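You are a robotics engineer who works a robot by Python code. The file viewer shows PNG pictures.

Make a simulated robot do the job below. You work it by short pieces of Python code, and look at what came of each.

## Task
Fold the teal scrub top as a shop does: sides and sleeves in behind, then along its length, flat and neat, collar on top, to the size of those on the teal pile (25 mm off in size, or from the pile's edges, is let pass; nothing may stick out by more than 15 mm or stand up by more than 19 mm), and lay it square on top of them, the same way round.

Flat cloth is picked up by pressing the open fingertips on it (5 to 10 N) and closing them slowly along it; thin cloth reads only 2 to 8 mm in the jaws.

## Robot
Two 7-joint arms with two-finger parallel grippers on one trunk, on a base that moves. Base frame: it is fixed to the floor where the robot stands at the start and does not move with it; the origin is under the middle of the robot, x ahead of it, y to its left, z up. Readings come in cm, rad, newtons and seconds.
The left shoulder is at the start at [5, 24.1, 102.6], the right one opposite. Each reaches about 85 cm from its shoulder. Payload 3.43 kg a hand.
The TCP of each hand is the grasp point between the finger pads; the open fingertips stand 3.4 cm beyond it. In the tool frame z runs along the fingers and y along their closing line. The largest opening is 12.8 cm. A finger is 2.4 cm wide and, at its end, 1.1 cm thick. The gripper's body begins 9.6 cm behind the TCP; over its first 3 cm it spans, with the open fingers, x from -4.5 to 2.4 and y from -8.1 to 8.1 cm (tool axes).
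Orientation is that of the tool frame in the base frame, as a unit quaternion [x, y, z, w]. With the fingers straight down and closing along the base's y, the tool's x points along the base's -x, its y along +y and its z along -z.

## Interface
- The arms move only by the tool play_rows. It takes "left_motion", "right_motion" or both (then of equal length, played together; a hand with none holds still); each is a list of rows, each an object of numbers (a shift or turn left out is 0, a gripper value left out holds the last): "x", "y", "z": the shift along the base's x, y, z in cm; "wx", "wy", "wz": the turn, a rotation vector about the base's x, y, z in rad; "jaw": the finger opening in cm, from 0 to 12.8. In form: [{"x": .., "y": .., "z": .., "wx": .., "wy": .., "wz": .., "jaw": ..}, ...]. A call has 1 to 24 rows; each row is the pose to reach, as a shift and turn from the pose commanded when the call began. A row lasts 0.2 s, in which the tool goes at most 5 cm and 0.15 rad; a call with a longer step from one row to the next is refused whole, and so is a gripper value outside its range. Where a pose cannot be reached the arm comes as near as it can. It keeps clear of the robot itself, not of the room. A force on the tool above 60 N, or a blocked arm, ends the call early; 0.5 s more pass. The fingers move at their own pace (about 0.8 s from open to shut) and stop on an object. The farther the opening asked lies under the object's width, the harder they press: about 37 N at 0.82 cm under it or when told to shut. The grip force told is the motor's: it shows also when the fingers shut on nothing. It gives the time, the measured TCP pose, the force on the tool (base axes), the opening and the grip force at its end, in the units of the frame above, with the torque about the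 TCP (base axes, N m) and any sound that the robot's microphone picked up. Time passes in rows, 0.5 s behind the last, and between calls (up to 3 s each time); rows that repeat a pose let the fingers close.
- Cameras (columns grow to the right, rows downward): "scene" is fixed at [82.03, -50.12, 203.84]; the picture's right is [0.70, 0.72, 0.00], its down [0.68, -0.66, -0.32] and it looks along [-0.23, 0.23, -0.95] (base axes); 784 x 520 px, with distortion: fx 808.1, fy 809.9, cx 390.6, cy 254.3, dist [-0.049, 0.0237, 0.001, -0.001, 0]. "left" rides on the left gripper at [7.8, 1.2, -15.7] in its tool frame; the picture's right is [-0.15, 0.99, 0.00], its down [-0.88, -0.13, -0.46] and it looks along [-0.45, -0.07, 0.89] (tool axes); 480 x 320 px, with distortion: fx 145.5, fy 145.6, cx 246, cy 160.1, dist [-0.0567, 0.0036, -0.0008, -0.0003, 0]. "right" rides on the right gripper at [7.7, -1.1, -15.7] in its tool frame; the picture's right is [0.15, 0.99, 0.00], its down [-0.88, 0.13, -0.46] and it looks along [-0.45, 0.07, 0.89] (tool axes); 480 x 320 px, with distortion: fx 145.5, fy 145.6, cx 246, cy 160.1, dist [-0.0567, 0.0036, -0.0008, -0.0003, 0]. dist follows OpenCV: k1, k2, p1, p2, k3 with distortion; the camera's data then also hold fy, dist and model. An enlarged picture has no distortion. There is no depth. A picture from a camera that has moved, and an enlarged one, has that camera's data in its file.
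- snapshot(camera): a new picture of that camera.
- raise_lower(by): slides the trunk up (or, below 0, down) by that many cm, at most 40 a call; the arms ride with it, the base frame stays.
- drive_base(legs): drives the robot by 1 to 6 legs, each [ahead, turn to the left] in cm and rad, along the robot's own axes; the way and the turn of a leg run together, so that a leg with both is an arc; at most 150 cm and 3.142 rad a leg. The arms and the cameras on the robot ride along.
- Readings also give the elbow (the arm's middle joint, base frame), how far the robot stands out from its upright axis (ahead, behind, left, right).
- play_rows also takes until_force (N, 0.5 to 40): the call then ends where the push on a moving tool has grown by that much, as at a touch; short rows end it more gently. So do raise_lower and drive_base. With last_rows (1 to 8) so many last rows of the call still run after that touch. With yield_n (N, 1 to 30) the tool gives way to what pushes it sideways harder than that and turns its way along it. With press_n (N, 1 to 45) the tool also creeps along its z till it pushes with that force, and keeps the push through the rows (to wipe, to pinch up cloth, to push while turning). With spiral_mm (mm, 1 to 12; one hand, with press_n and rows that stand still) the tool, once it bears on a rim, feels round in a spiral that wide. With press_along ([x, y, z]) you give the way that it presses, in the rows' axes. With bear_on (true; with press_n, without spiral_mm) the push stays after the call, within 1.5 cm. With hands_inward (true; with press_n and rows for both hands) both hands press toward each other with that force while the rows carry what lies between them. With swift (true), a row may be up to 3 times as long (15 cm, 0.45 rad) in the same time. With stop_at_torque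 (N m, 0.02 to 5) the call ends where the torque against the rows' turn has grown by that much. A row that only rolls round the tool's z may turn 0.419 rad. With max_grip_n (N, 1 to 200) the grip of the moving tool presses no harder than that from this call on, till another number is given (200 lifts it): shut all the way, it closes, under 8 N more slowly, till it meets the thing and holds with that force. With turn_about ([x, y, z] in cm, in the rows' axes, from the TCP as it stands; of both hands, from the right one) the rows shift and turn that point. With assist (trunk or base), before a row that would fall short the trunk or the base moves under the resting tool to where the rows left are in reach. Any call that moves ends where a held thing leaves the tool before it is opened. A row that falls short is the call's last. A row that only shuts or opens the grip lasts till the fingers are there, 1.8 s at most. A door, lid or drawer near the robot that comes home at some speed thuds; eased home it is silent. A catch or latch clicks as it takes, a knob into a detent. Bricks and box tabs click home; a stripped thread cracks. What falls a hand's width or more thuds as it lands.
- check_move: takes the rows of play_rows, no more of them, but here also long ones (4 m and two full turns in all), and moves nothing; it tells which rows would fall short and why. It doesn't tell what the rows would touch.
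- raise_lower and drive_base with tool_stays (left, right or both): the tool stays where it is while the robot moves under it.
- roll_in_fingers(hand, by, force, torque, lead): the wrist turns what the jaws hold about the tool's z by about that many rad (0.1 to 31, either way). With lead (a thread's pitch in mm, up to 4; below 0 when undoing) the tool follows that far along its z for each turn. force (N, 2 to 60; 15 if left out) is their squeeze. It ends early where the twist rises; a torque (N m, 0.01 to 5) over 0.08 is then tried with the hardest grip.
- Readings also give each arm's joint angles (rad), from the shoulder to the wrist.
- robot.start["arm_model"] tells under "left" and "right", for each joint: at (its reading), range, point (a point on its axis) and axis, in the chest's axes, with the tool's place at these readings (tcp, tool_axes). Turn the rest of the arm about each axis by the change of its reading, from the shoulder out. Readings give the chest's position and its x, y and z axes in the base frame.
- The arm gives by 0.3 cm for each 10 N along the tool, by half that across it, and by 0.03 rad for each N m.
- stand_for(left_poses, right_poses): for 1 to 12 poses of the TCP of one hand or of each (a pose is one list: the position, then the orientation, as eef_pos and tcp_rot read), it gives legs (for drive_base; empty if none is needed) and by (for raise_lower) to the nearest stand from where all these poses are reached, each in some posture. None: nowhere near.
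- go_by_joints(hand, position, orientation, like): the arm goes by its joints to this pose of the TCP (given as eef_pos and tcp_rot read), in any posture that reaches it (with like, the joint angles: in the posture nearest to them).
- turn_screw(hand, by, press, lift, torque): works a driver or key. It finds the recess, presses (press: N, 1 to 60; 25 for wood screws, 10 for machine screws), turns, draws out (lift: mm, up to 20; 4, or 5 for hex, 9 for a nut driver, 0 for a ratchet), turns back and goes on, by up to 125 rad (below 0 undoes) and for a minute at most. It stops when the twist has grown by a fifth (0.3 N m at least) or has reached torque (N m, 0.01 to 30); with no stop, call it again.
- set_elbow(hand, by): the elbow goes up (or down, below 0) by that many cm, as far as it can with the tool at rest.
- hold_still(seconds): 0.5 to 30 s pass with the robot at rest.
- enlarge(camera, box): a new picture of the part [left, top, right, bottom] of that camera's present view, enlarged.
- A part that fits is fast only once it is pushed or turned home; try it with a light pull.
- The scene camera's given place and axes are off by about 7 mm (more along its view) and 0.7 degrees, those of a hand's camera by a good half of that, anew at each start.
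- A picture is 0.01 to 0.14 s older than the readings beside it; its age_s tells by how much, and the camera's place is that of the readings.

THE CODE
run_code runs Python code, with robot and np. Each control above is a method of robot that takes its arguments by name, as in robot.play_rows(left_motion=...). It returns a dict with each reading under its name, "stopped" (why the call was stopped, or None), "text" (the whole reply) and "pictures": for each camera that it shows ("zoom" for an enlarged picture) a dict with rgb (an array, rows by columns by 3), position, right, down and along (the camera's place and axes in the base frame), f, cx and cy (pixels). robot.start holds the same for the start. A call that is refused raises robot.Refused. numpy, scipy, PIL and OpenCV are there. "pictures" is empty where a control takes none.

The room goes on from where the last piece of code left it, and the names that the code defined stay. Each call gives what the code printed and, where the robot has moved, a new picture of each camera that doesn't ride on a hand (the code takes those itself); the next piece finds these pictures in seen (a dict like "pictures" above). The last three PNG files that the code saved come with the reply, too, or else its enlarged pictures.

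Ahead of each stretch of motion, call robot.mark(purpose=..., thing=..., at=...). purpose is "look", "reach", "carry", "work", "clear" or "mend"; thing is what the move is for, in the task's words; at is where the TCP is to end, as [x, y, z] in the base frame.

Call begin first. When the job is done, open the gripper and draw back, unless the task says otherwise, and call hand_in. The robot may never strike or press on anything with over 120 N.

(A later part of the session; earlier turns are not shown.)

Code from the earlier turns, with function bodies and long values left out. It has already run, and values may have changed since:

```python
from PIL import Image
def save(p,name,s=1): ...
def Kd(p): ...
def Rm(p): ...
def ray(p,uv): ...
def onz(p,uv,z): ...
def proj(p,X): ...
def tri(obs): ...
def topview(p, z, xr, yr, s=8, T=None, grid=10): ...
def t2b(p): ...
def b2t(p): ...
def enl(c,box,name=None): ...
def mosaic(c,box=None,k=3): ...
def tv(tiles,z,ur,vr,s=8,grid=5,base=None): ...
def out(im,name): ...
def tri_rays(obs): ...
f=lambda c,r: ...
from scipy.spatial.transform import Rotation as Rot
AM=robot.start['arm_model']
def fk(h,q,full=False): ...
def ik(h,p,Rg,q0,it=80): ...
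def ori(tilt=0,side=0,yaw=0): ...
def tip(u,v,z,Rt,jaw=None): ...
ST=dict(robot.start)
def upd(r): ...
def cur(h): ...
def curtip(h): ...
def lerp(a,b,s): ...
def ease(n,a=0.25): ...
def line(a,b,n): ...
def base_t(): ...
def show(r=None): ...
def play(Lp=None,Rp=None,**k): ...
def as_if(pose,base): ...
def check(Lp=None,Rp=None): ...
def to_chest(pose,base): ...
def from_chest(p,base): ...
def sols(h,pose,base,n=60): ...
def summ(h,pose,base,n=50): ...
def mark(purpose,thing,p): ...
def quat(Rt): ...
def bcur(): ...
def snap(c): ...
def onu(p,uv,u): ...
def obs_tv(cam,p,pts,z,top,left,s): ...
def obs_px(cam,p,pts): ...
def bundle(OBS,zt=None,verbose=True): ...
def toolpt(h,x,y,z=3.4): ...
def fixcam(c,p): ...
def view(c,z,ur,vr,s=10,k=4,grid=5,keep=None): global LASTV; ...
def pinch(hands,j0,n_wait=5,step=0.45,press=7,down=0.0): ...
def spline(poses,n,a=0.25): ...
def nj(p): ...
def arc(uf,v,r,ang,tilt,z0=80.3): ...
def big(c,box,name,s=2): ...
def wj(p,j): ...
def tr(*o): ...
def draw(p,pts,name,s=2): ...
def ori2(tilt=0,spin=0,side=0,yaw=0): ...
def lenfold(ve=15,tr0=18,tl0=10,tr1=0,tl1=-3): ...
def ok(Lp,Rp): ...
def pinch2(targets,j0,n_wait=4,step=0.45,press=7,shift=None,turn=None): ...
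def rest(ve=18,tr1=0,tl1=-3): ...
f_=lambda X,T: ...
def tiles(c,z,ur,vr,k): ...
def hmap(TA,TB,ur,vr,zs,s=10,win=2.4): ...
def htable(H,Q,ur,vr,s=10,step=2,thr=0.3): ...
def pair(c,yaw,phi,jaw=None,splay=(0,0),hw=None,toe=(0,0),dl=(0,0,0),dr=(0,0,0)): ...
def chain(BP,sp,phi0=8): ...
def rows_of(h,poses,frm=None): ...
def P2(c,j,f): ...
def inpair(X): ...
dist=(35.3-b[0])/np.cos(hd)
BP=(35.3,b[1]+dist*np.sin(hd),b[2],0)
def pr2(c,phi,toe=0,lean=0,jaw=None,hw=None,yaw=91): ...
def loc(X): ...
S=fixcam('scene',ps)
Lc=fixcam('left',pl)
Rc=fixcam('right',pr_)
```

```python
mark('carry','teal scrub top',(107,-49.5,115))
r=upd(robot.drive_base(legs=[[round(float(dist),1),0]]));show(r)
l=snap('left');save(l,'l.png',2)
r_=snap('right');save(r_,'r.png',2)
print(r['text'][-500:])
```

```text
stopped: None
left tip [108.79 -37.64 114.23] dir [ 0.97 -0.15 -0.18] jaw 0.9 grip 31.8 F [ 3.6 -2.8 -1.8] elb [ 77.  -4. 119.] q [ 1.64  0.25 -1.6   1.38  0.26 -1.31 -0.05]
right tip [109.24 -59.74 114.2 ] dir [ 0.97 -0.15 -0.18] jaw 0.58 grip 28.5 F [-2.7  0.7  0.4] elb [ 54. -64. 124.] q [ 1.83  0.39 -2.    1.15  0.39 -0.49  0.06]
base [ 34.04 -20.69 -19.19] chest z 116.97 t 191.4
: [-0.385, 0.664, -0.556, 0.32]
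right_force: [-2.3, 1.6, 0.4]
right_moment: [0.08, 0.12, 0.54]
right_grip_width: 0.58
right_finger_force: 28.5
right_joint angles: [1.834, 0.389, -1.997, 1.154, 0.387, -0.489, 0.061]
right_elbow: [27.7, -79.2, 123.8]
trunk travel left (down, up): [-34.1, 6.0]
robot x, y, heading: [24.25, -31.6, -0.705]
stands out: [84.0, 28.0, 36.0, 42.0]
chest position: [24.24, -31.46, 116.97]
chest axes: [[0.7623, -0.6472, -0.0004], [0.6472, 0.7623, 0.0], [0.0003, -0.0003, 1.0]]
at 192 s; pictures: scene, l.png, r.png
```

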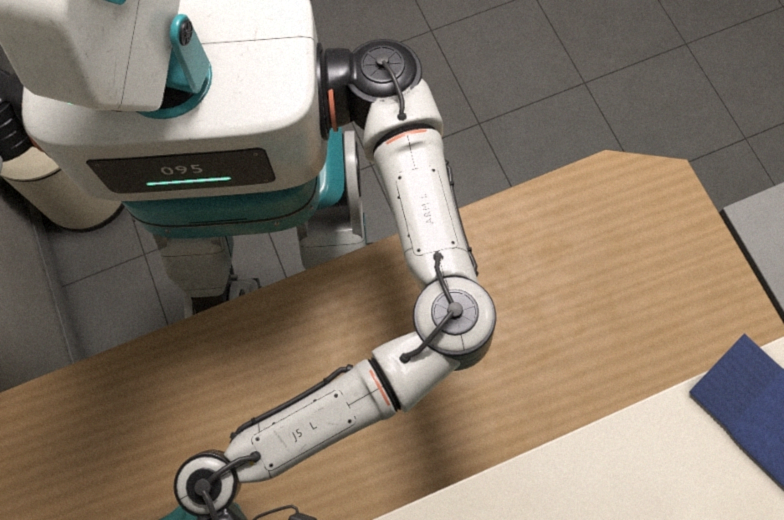

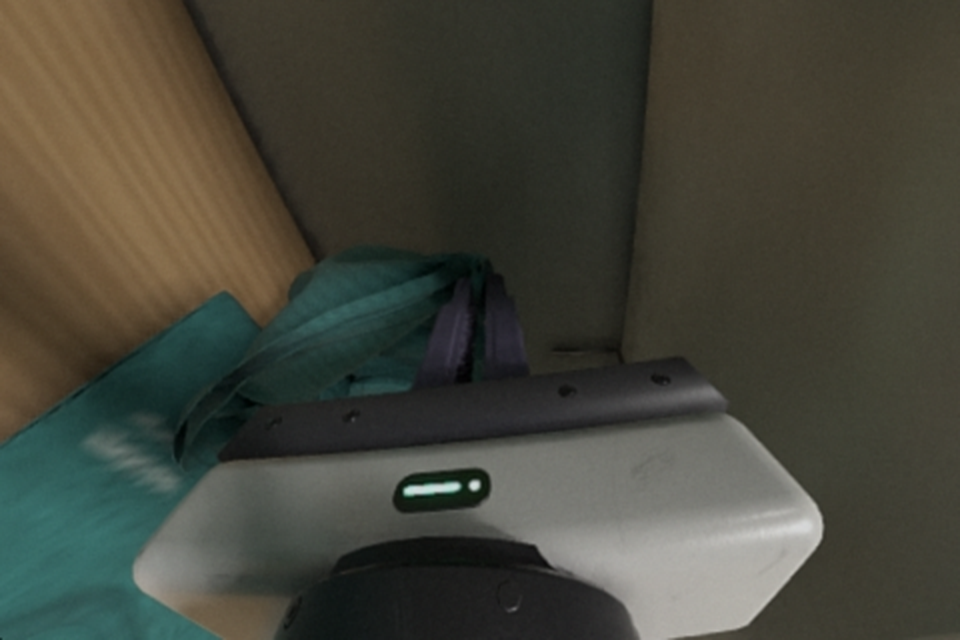

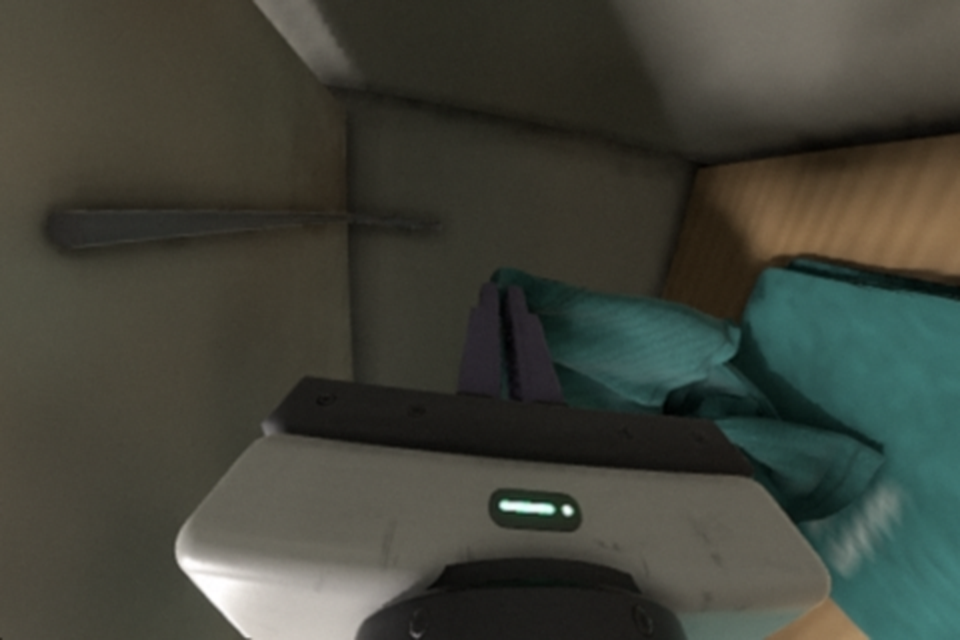

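```python
def bright(p,name,s=2,g=0.6):
    a_=(np.asarray(p['rgb']).astype(float)/255)**g*255
    Image.fromarray(a_.astype(np.uint8)).resize((int(a_.shape[1]*s),int(a_.shape[0]*s)),Image.LANCZOS).save(name)
pl=enl('left',(60,105,270,245));bright(pl,'l.png',2.2)
pr_=enl('right',(230,115,470,275));bright(pr_,'r.png',2.2)
Lc=fixcam('left',pl);Rc=fixcam('right',pr_)
```

```text
at 192 s; pictures: l.png, r.png
```

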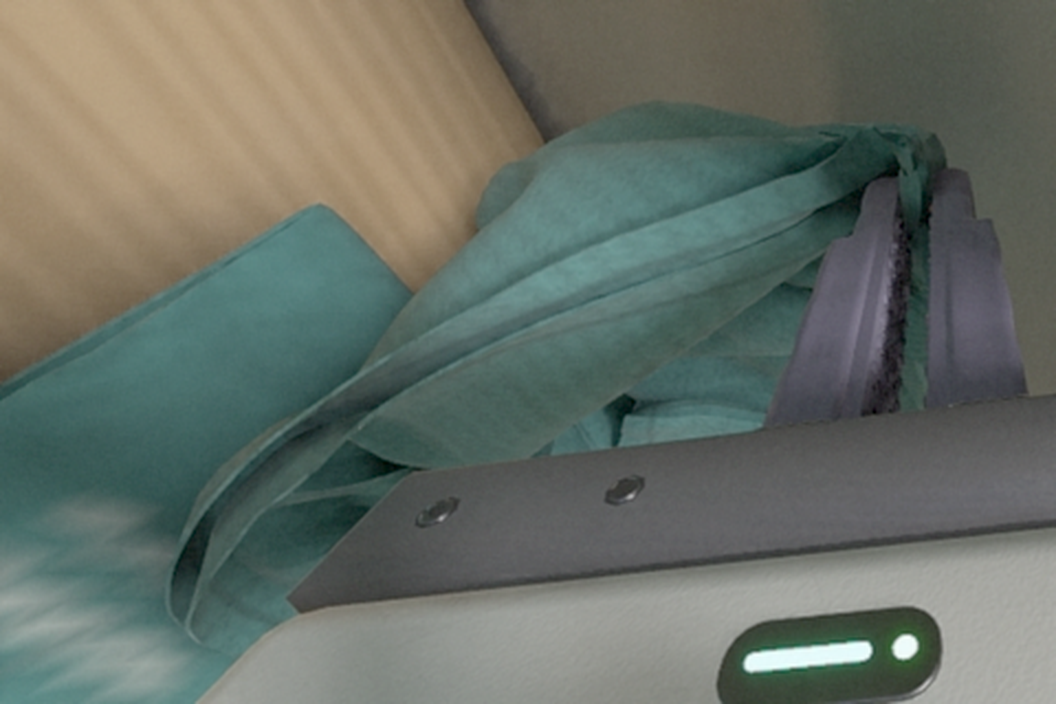

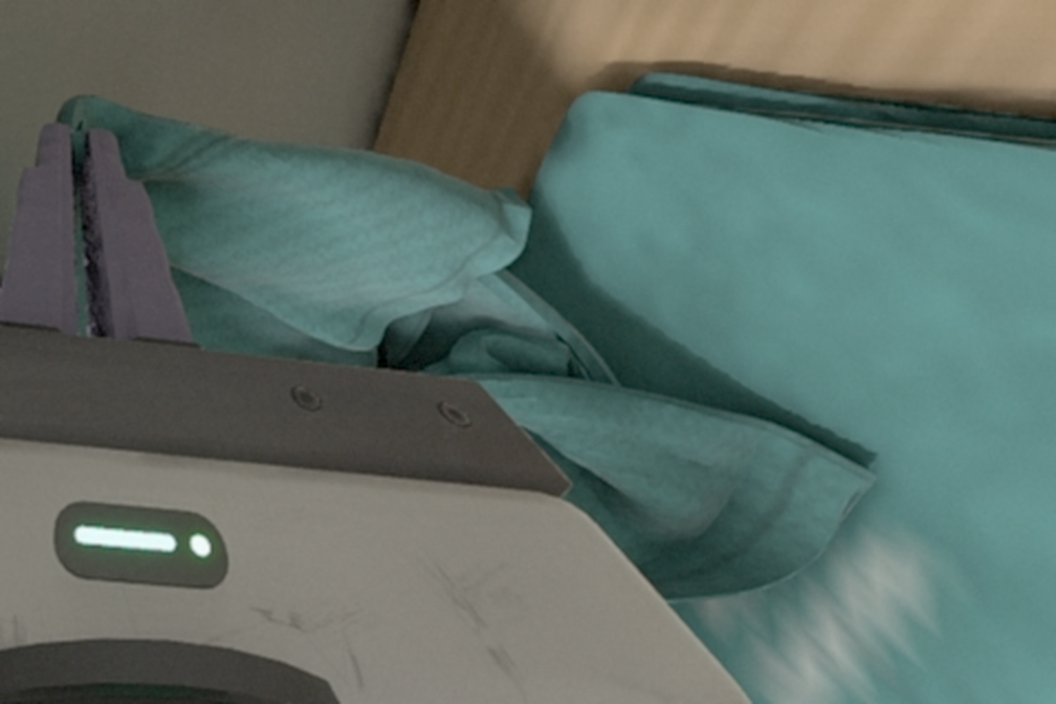

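```python
print('pile far-left',b2t(onz(Lc,np.array([(320,207)])/2.2,83.5)).round(1),'far-right',b2t(onz(Rc,np.array([(585,92)])/2.2,83.5)).round(1))
print('hem corner',b2t(onz(Rc,np.array([(875,470)])/2.2,84.5)).round(1))
s0=robot.start['pictures']['scene'];save(s0,'s0.png',1.3)
p=enl('left',(205,115,265,160));bright(p,'l.png',2)
```

```text
pile far-left [[112.7 -37.6  83.5]] far-right [[113.2 -64.2  83.5]]
hem corner [[ 98.1 -52.2  84.5]]
at 192 s; pictures: s0.png, l.png
```

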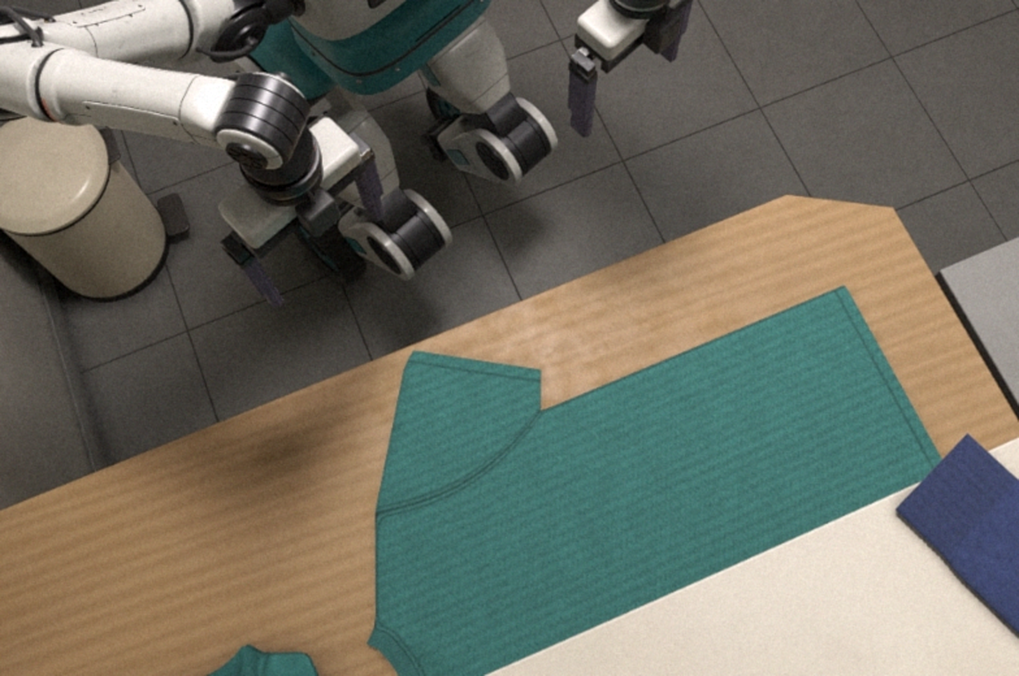

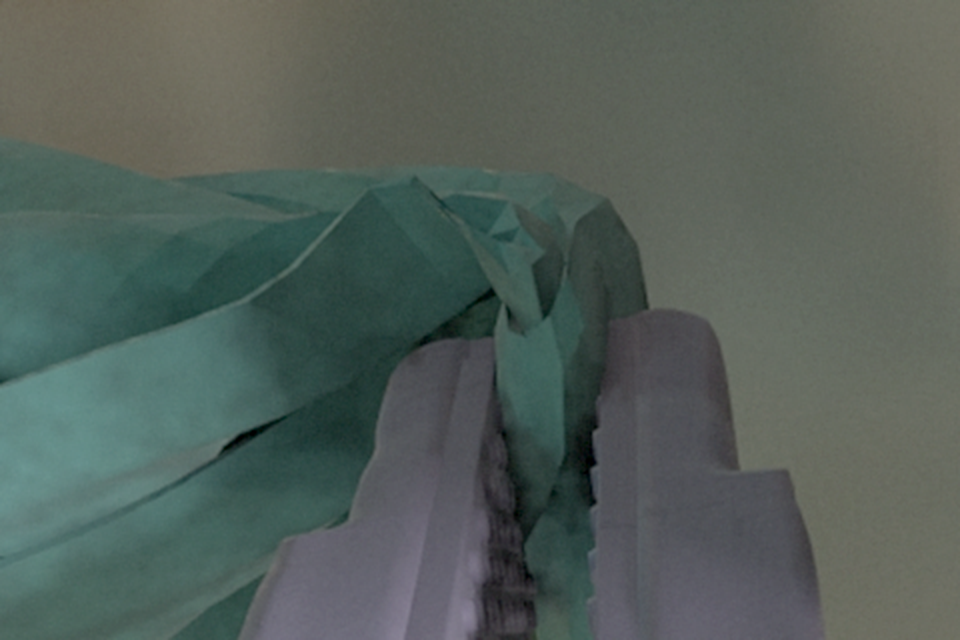

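```python
S0=fixcam('scene',s0)
for nm,px,z in [('RW outer',(385,258),8),('LW outer',(540,125),8),('pedal a',(190,228),3),('pedal b',(178,195),3),('pedal c',(168,238),3),('bin foot',(100,297),0),('bin foot2',(165,235),0)]:
    X=onz(S0,np.array([px])/1.3,z)[0];print(nm,X.round(1),b2t(X).round(1))
print(robot.start['stands out'] if 'stands out' in robot.start else [k for k in robot.start])
print(ST['chest position'],ST['trunk travel left (down, up)'])
for h in('left','right'):print(AM[h]['range'],np.round(AM[h]['point'],1))
```

```text
RW outer [  3.  -13.1   8. ] [  7.5 -11.1   8. ]
LW outer [ 3.2 30.6  8. ] [-8.1 29.7  8. ]
pedal a [-33. -37.   3.] [-17.4 -46.4   3. ]
pedal b [-40.9 -34.1   3. ] [-25.9 -46.6   3. ]
pedal c [-34.5 -41.8   3. ] [-17.1 -51.4   3. ]
bin foot [-35.7 -60.2   0. ] [-11.5 -69.1   0. ]
bin foot2 [-37.3 -41.7   0. ] [-19.7 -52.3   0. ]
[49.0, 28.0, 34.0, 55.0]
[24.24, -31.46, 116.97] [-34.1, 6.0]
[[-1.15192, 2.96706], [-0.40143, 2.56563], [-2.56563, 2.56563], [0.03491, 2.51327], [-2.86234, 2.86234], [-2.00713, 2.00713], [-3.00197, 3.00197]] [[ 5.  17.7  0. ]
 [ 5.  24.1  0. ]
 [12.1 25.8  5.8]
 [29.1 27.9 19.3]
 [34.7 20.3 21.8]
 [44.   2.4 24.5]
 [44.   2.4 19. ]]
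[[-1.15192, 2.96706], [-0.40143, 2.56563], [-2.56563, 2.56563], [0.03491, 2.51327], [-2.86234, 2.86234], [-2.00713, 2.00713], [-3.00197, 3.00197]] [[  5.  -17.7   0. ]
 [  5.  -24.1   0. ]
 [  6.  -31.3   5.8]
 [ 10.2 -47.5  19.8]
 [ 18.9 -44.6  23.1]
 [ 36.6 -35.3  27.4]
 [ 36.6 -35.3  21.8]]
at 192 s; pictures: none, as the robot has not moved
```

```python
mark('mend','teal scrub top',(96,-18,115))
r=upd(robot.drive_base(legs=[[-8,0],[-6,round(float(np.radians(19.2)),3)]]));show(r)
l=snap('left');bright(l,'l.png',2,0.8)
r_=snap('right');bright(r_,'r.png',2,0.8)
```

```text
stopped: None
left tip [ 96.64  -8.14 114.2 ] dir [ 0.97  0.19 -0.18] jaw 0.9 grip 31.6 F [ 3.5 -2.5 -1.9] elb [ 56.  13. 119.] q [ 1.63  0.25 -1.6   1.37  0.25 -1.32 -0.05]
right tip [104.33 -28.8  114.15] dir [ 0.97  0.18 -0.17] jaw 0.58 grip 28.3 F [-2.8  0.1  0.8] elb [ 54. -51. 124.] q [ 1.83  0.39 -1.99  1.16  0.38 -0.49  0.06]
base [ 20.29 -16.93   0.12] chest z 116.97 t 194.9
at 197 s; pictures: scene, l.png, r.png
```

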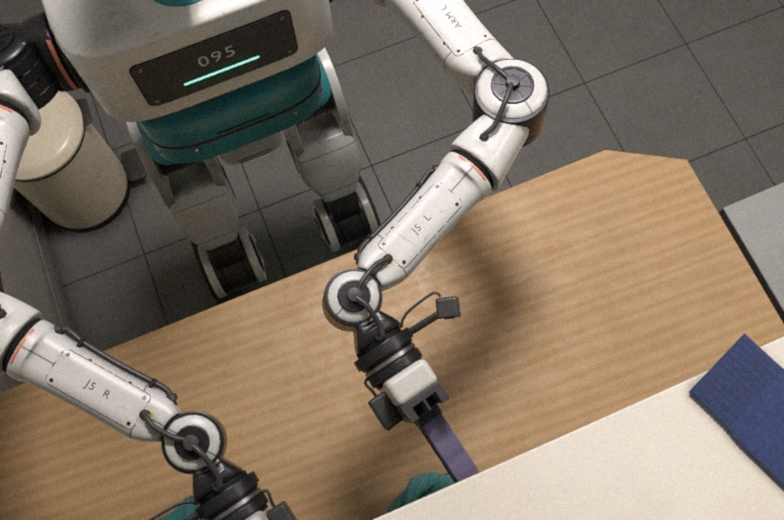

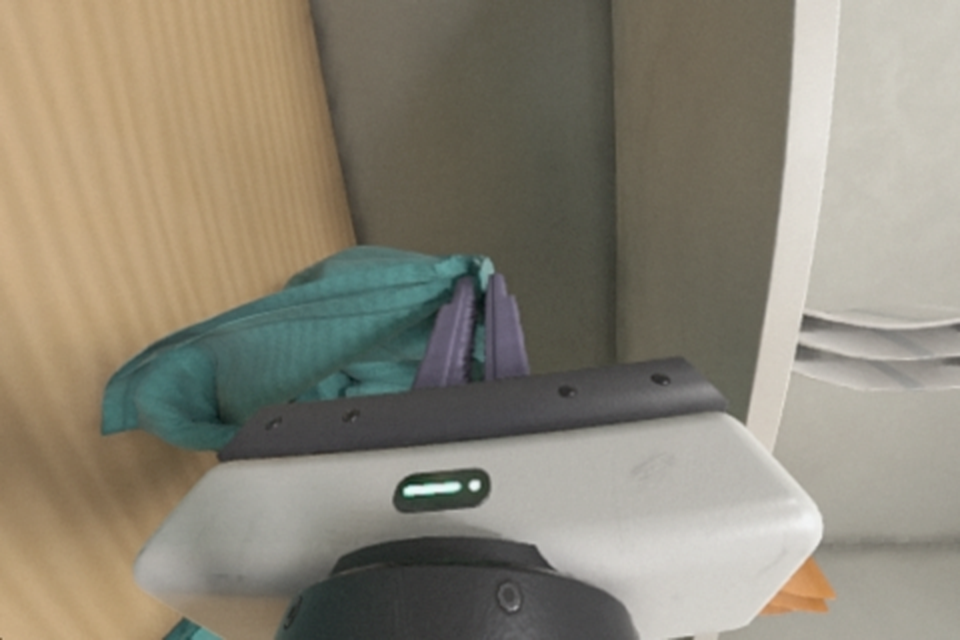

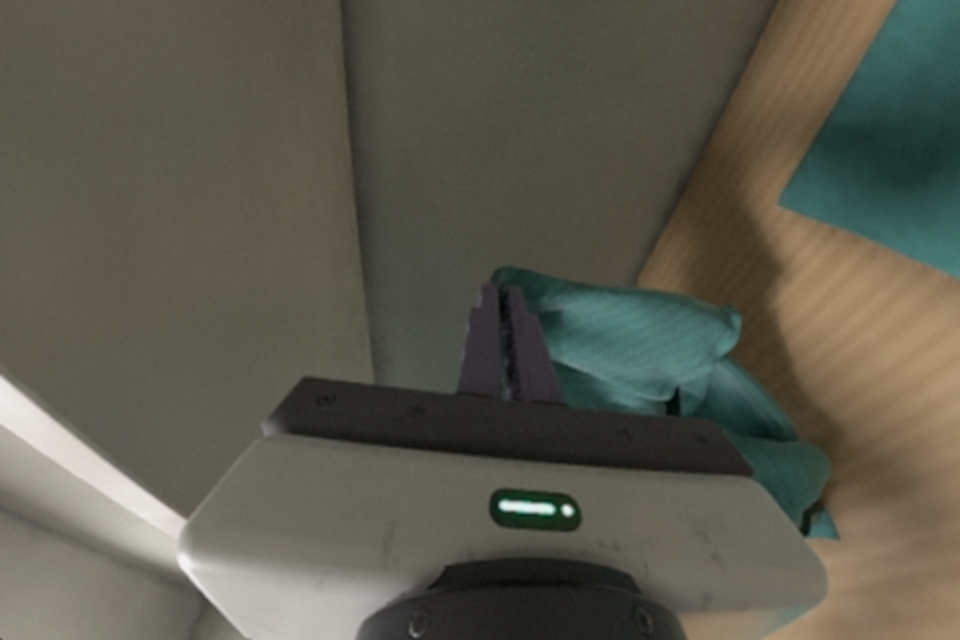

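```python
LV=-13
def path2(keys,n,start=True):
    Ls=[nj(cur('left'))]+[k[0] for k in keys];Rs=[nj(cur('right'))]+[k[1] for k in keys]
    return spline(Ls,n),spline(Rs,n)
def steps(P,h):
    Q=[cur(h)]+P
    return round(max(np.linalg.norm(Q[i+1][0]-Q[i][0]) for i in range(len(P))),2),round(max(np.linalg.norm(Rot.from_matrix(Q[i+1][1]@Q[i][1].T).as_rotvec()) for i in range(len(P))),3)
k1=pr2((84,-15.5,120),70,toe=-5,yaw=99);k2=pr2((68,LV,132),50,toe=0,yaw=90)
a,b=path2([k1,k2],16)
print(steps(a,'left'),steps(b,'right'),ok(a,b))
# later: lay down
k3=pr2((72,LV,122),45,yaw=90);k4=pr2((90,LV,100),35,yaw=90);k5=pr2((100,LV,84),30,yaw=90)
for nm,k in [('k2',k2),('k3',k3),('k4',k4),('k5',k5),('k6',pr2((108,LV,83),45,yaw=90))]:
    print(nm,ok([k[0]],[k[1]]))
```

```text
(np.float64(3.25), np.float64(0.063)) (np.float64(3.66), np.float64(0.063)) ok
k2 ok
k3 ok
k4 ok
k5 l:row 1 (row 1: the arm is stretched; short by 2.0;r:row 1 (row 1: the arm is stretched; short by 4.6
k6 l:row 1 (row 1: the arm is stretched; short by 7.0;r:row 1 (row 1: the arm is stretched; short by 10.1
at 198 s; pictures: scene
```

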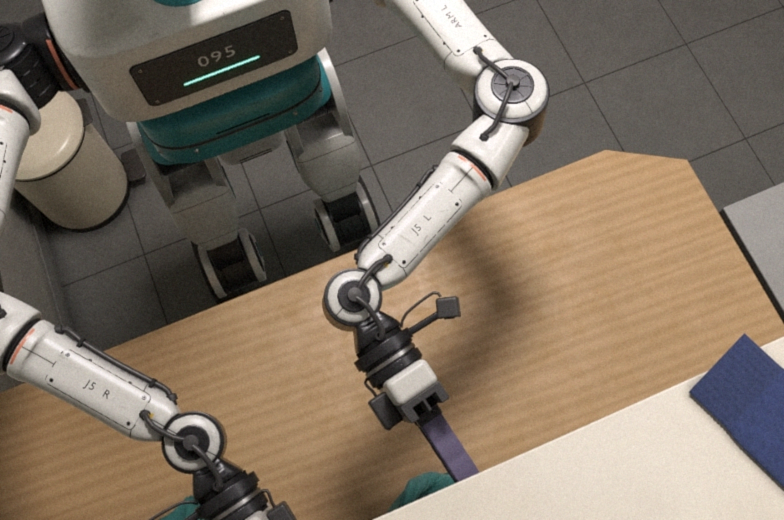

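```python
mark('mend','teal scrub top',(66,LV,134))
r=play(a,b);show(r)
l=snap('left');bright(l,'l.png',2,0.8)
r_=snap('right');bright(r_,'r.png',2,0.8)
```

```text
stopped: None
left tip [ 67.96  -1.91 132.02] dir [ 0.77 -0.   -0.64] jaw 0.89 grip 31.6 F [ 1.9 -1.6 -1.6] elb [ 43.  25. 135.] q [ 2.34  0.65 -1.31  1.84  1.54 -1.77 -0.39]
right tip [ 67.92 -24.04 132.02] dir [ 0.77 -0.   -0.64] jaw 0.57 grip 27.9 F [-0.9  0.8 -0.2] elb [ 41. -52. 142.] q [ 2.58  0.44 -1.62  1.73  1.7  -1.57 -0.28]
base [ 20.28 -16.93   0.12] chest z 117.02 t 202.0
at 203 s; pictures: scene, l.png, r.png
```

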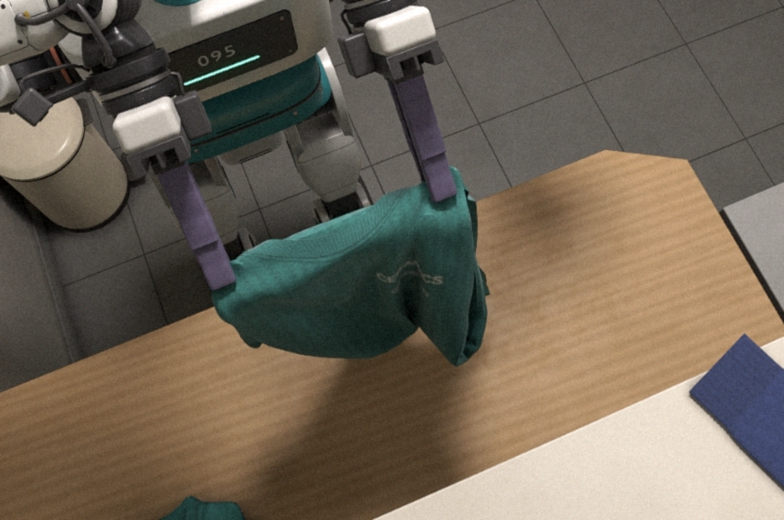

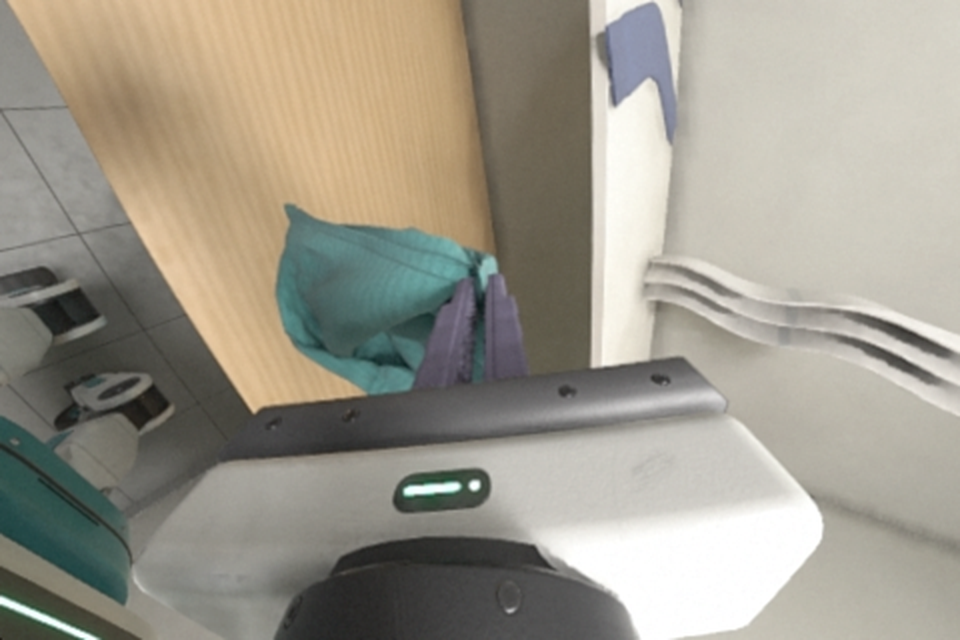

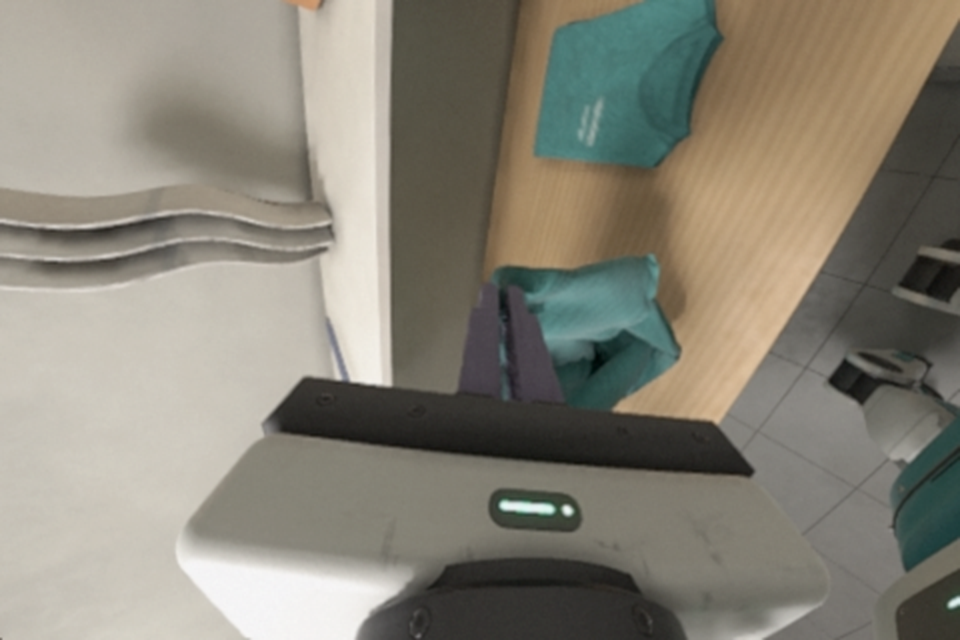

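```python
pl=enl('left',(125,90,265,210));bright(pl,'l.png',2.2,0.75)
pr_=enl('right',(235,115,355,215));bright(pr_,'r.png',2.2,0.7)
ps=enl('scene',(190,150,520,390));bright(ps,'s.png',1.3,0.7)
Lc=fixcam('left',pl);Rc=fixcam('right',pr_);S=fixcam('scene',ps)
```

```text
at 203 s; pictures: l.png, r.png, s.png
```

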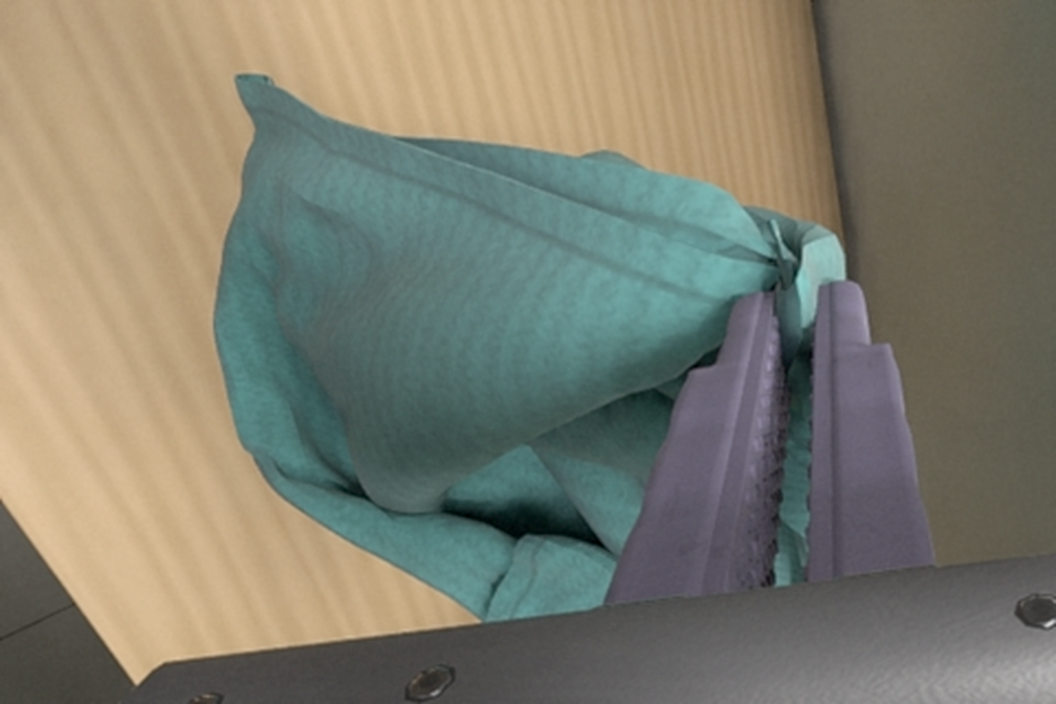

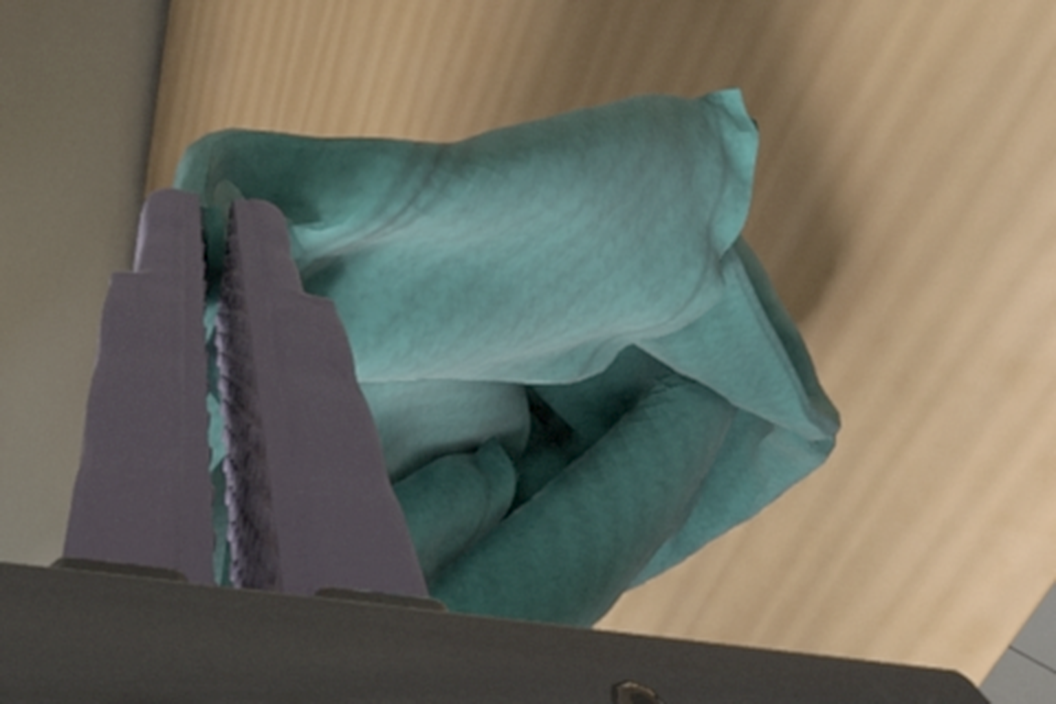

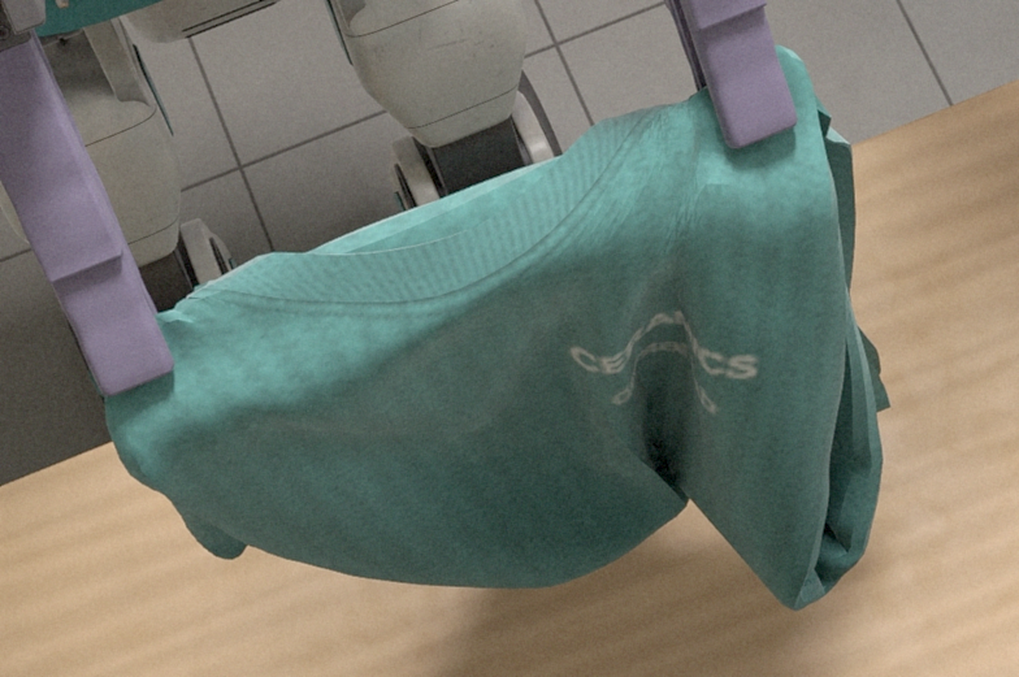

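```python
for nm,px in [('wing',(800,605)),('kink',(690,497)),('belly',(500,588)),('r',(235,555))]:
    print(nm,[b2t(onz(S,np.array([px])/1.3,z))[0].round(1).tolist() for z in (100,105)])
tr((S,np.array((886,404))/1.3),(Lc,np.array((240,77))/2.2))
for z in (86,90,94): print(z,b2t(onz(Rc,np.array([(840,430)])/2.2,z)).round(1))
for u_,ph in [(44,0),(42,0),(42,-10),(40,-15),(44,10)]:
    k1=pr2((54,LV,119),22,yaw=90);k2=pr2((u_,LV,105),ph,yaw=90)
    a,b=path2([k1,k2],16);print(u_,ph,steps(a,'left'),ok(a,b))
```

```text
wing [[78.5, -2.8, 100.0], [79.3, -3.5, 105.0]]
kink [[71.9, -5.5, 100.0], [73.0, -6.0, 105.0]]
belly [[72.4, -15.2, 100.0], [73.5, -15.3, 105.0]]
r [[66.2, -25.9, 100.0], [67.6, -25.5, 105.0]]
[69.57  6.41 92.11] [array([-1.3, -0. ]), array([ 0.1, -0.8])]
86 [[62.8 -7.5 86. ]]
90 [[62.2 -9.1 90. ]]
94 [[ 61.6 -10.8  94. ]]
44 0 (np.float64(2.92), np.float64(0.083)) ok
42 0 (np.float64(2.89), np.float64(0.083)) ok
42 -10 (np.float64(2.9), np.float64(0.093)) ok
40 -15 (np.float64(3.03), np.float64(0.109)) ok
44 10 (np.float64(2.9), np.float64(0.088)) l:row 15, 16 (row 15: the arm would meet the robot's body; short by 0.6;r:row 15, 16 (row 15: the arm would meet the robot's body; short by 1.0
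at 203 s; pictures: scene
```

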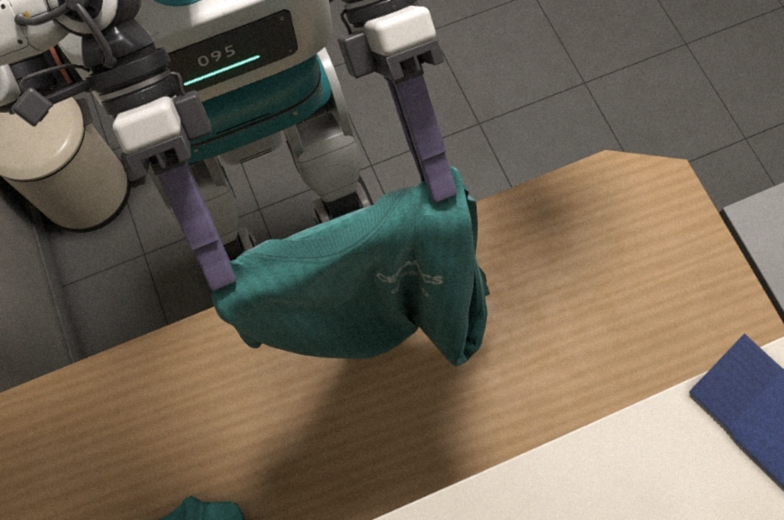

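```python
for c,ph,yw in [((41.5,-10,101),-14,102),((41.5,-10,102),-18,102),((42,-11,102),-16,100),((42.5,-11,103),-14,98)]:
    k1=pr2((51,-11.5,120),16,yaw=96);k2=pr2(c,ph,yaw=yw)
    a,b=path2([k1,k2],20);o=ok(a,b);print(c,ph,steps(a,'left'),o)
    if o=='ok':break
k3=pr2((58,-12,96),0,yaw=95);k4=pr2((73,LV,89),12,yaw=90);k5=pr2((84,LV,83.5),22,yaw=90)
for k in (k3,k4,k5):print(ok([k[0]],[k[1]]))
```

```text
(41.5, -10, 101) -14 (np.float64(2.88), np.float64(0.081)) ok
ok
ok
ok
at 203 s; pictures: scene
```

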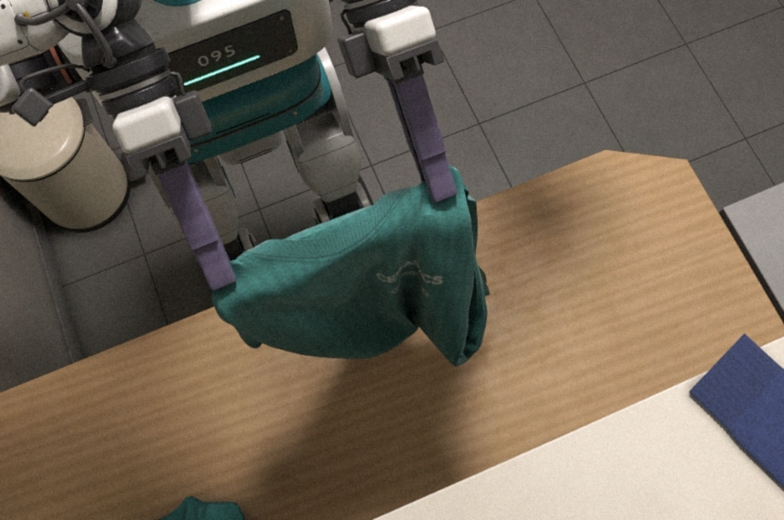

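```python
k2=pr2((41.5,-10,101),-14,yaw=102)
for c,ph in [((47,-11,124),12),((48,-11,122),14),((51,-11.5,120),16)]:
    a,b=path2([pr2(c,ph,yaw=97),k2],20);o=ok(a,b);print(c,ph,steps(a,'left'),o)
    if o=='ok':break
assert o=='ok'
mark('mend','teal scrub top',(42,-10,104))
r=play(a,b);show(r)
l=snap('left');bright(l,'l.png',2,0.8)
r_=snap('right');bright(r_,'r.png',2,0.8)
```

```text
(47, -11, 124) 12 (np.float64(3.46), np.float64(0.093)) r:row 8, 9, 10, 11 (row 8: the arm would meet the robot's body; short by 0.6
(48, -11, 122) 14 (np.float64(3.11), np.float64(0.088)) ok
stopped: None
left tip [ 39.2    0.83 100.99] dir [-0.24 -0.05 -0.97] jaw 0.82 grip 28.8 F [ 0.5 -0.5 -1. ] elb [ 41.  32. 127.] q [ 2.15  0.98 -1.7   2.49  2.3  -1.51  0.1 ]
right tip [ 43.9  -20.86 100.95] dir [-0.24 -0.04 -0.97] jaw 0.54 grip 27.0 F [-1.3  1.4  0.2] elb [ 51. -49. 132.] q [ 2.11  0.34 -1.71  2.08  2.29 -1.4  -0.15]
base [ 20.28 -16.93   0.12] chest z 116.96 t 207.9
at 209 s; pictures: scene, l.png, r.png
```

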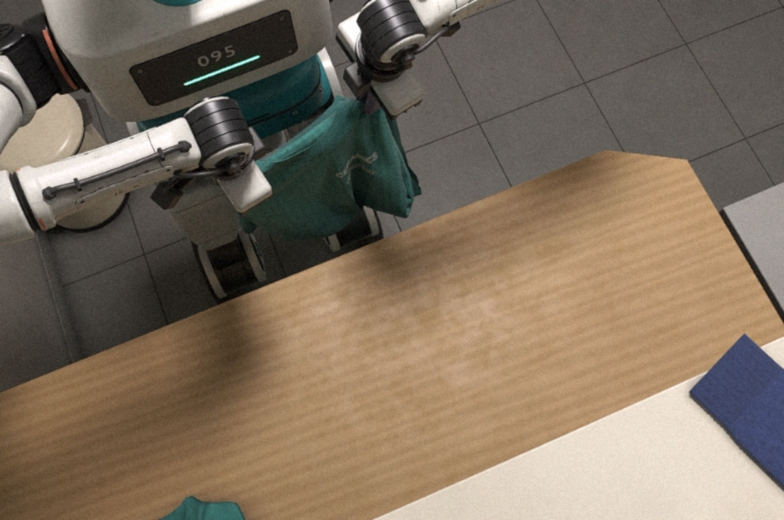

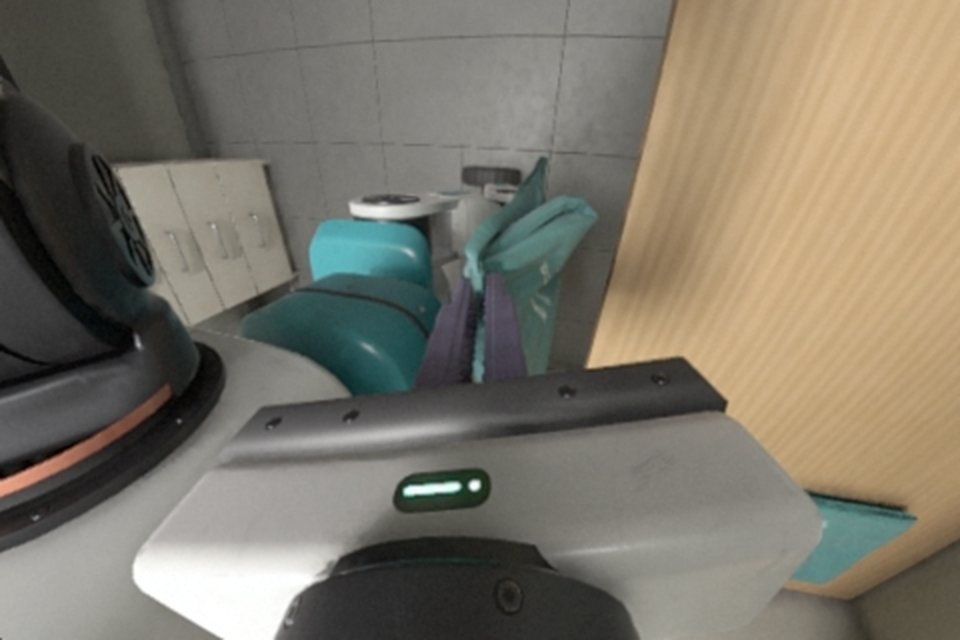

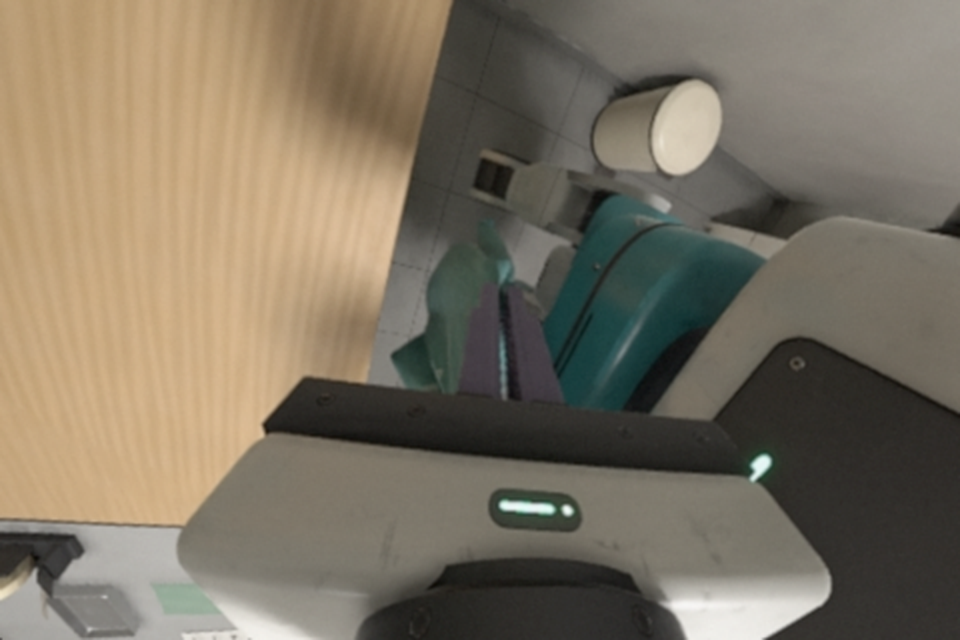

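```python
k3=pr2((55,-11.3,95),-2,yaw=98);k4=pr2((70,-12.7,88),9,yaw=92);k5=pr2((83,LV,83.6),18,yaw=90)
a,b=path2([k3,k4,k5],24);o=ok(a,b);print(steps(a,'left'),o);assert o=='ok'
mark('mend','teal scrub top',(82,LV,87))
r=play(a,b);show(r)
l=snap('left');bright(l,'l.png',2,0.8)
r_=snap('right');bright(r_,'r.png',2,0.8)
```

```text
(np.float64(2.96), np.float64(0.038)) ok
stopped: None
left tip [83.   -1.83 83.65] dir [ 0.3   0.01 -0.95] jaw 0.81 grip 28.6 F [ 0.4 -1.6 -0.3] elb [ 54.  18. 118.] q [ 1.62  0.42 -1.91  1.3   1.45 -1.09 -0.62]
right tip [ 82.92 -24.12  83.69] dir [ 0.31 -0.   -0.95] jaw 0.54 grip 26.3 F [-2.2  0.7  0.5] elb [ 56. -45. 120.] q [ 1.7   0.2  -2.06  1.2   1.58 -1.02 -0.52]
base [ 20.28 -16.93   0.12] chest z 116.93 t 213.9
at 214 s; pictures: scene, l.png, r.png
```

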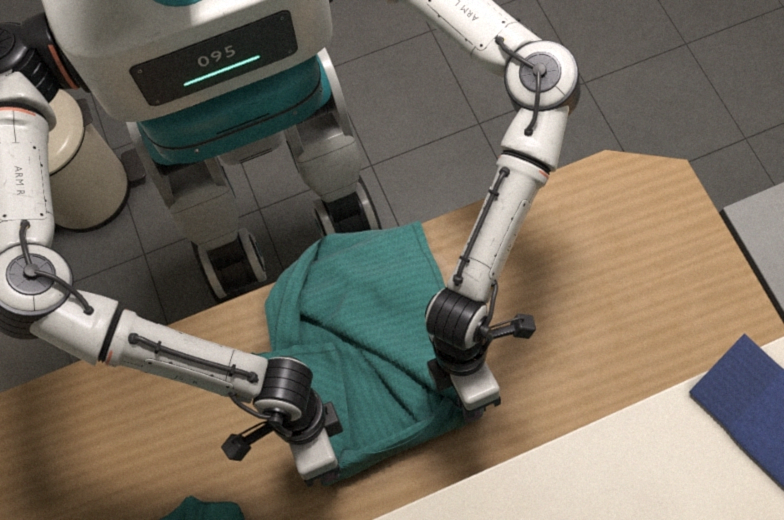

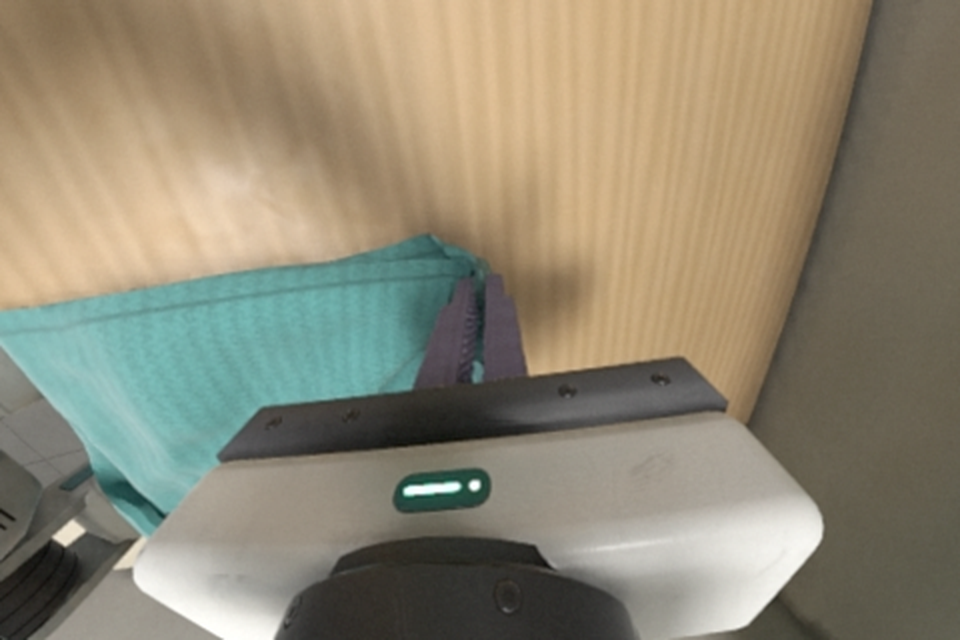

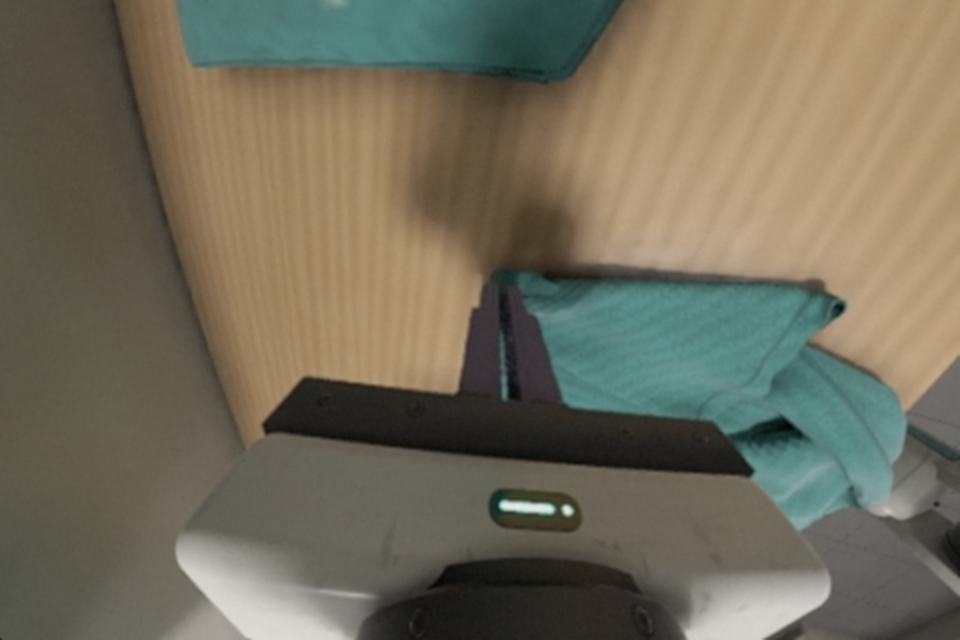

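```python
im=view('scene',81.5,(44,94),(-36,12),s=18,k=3);out(im,'s.png')
pl=enl('left',(150,90,270,190));bright(pl,'l.png',2.2,0.9)
Lc=fixcam('left',pl)
```

```text
at 214 s; pictures: s.png, l.png
```

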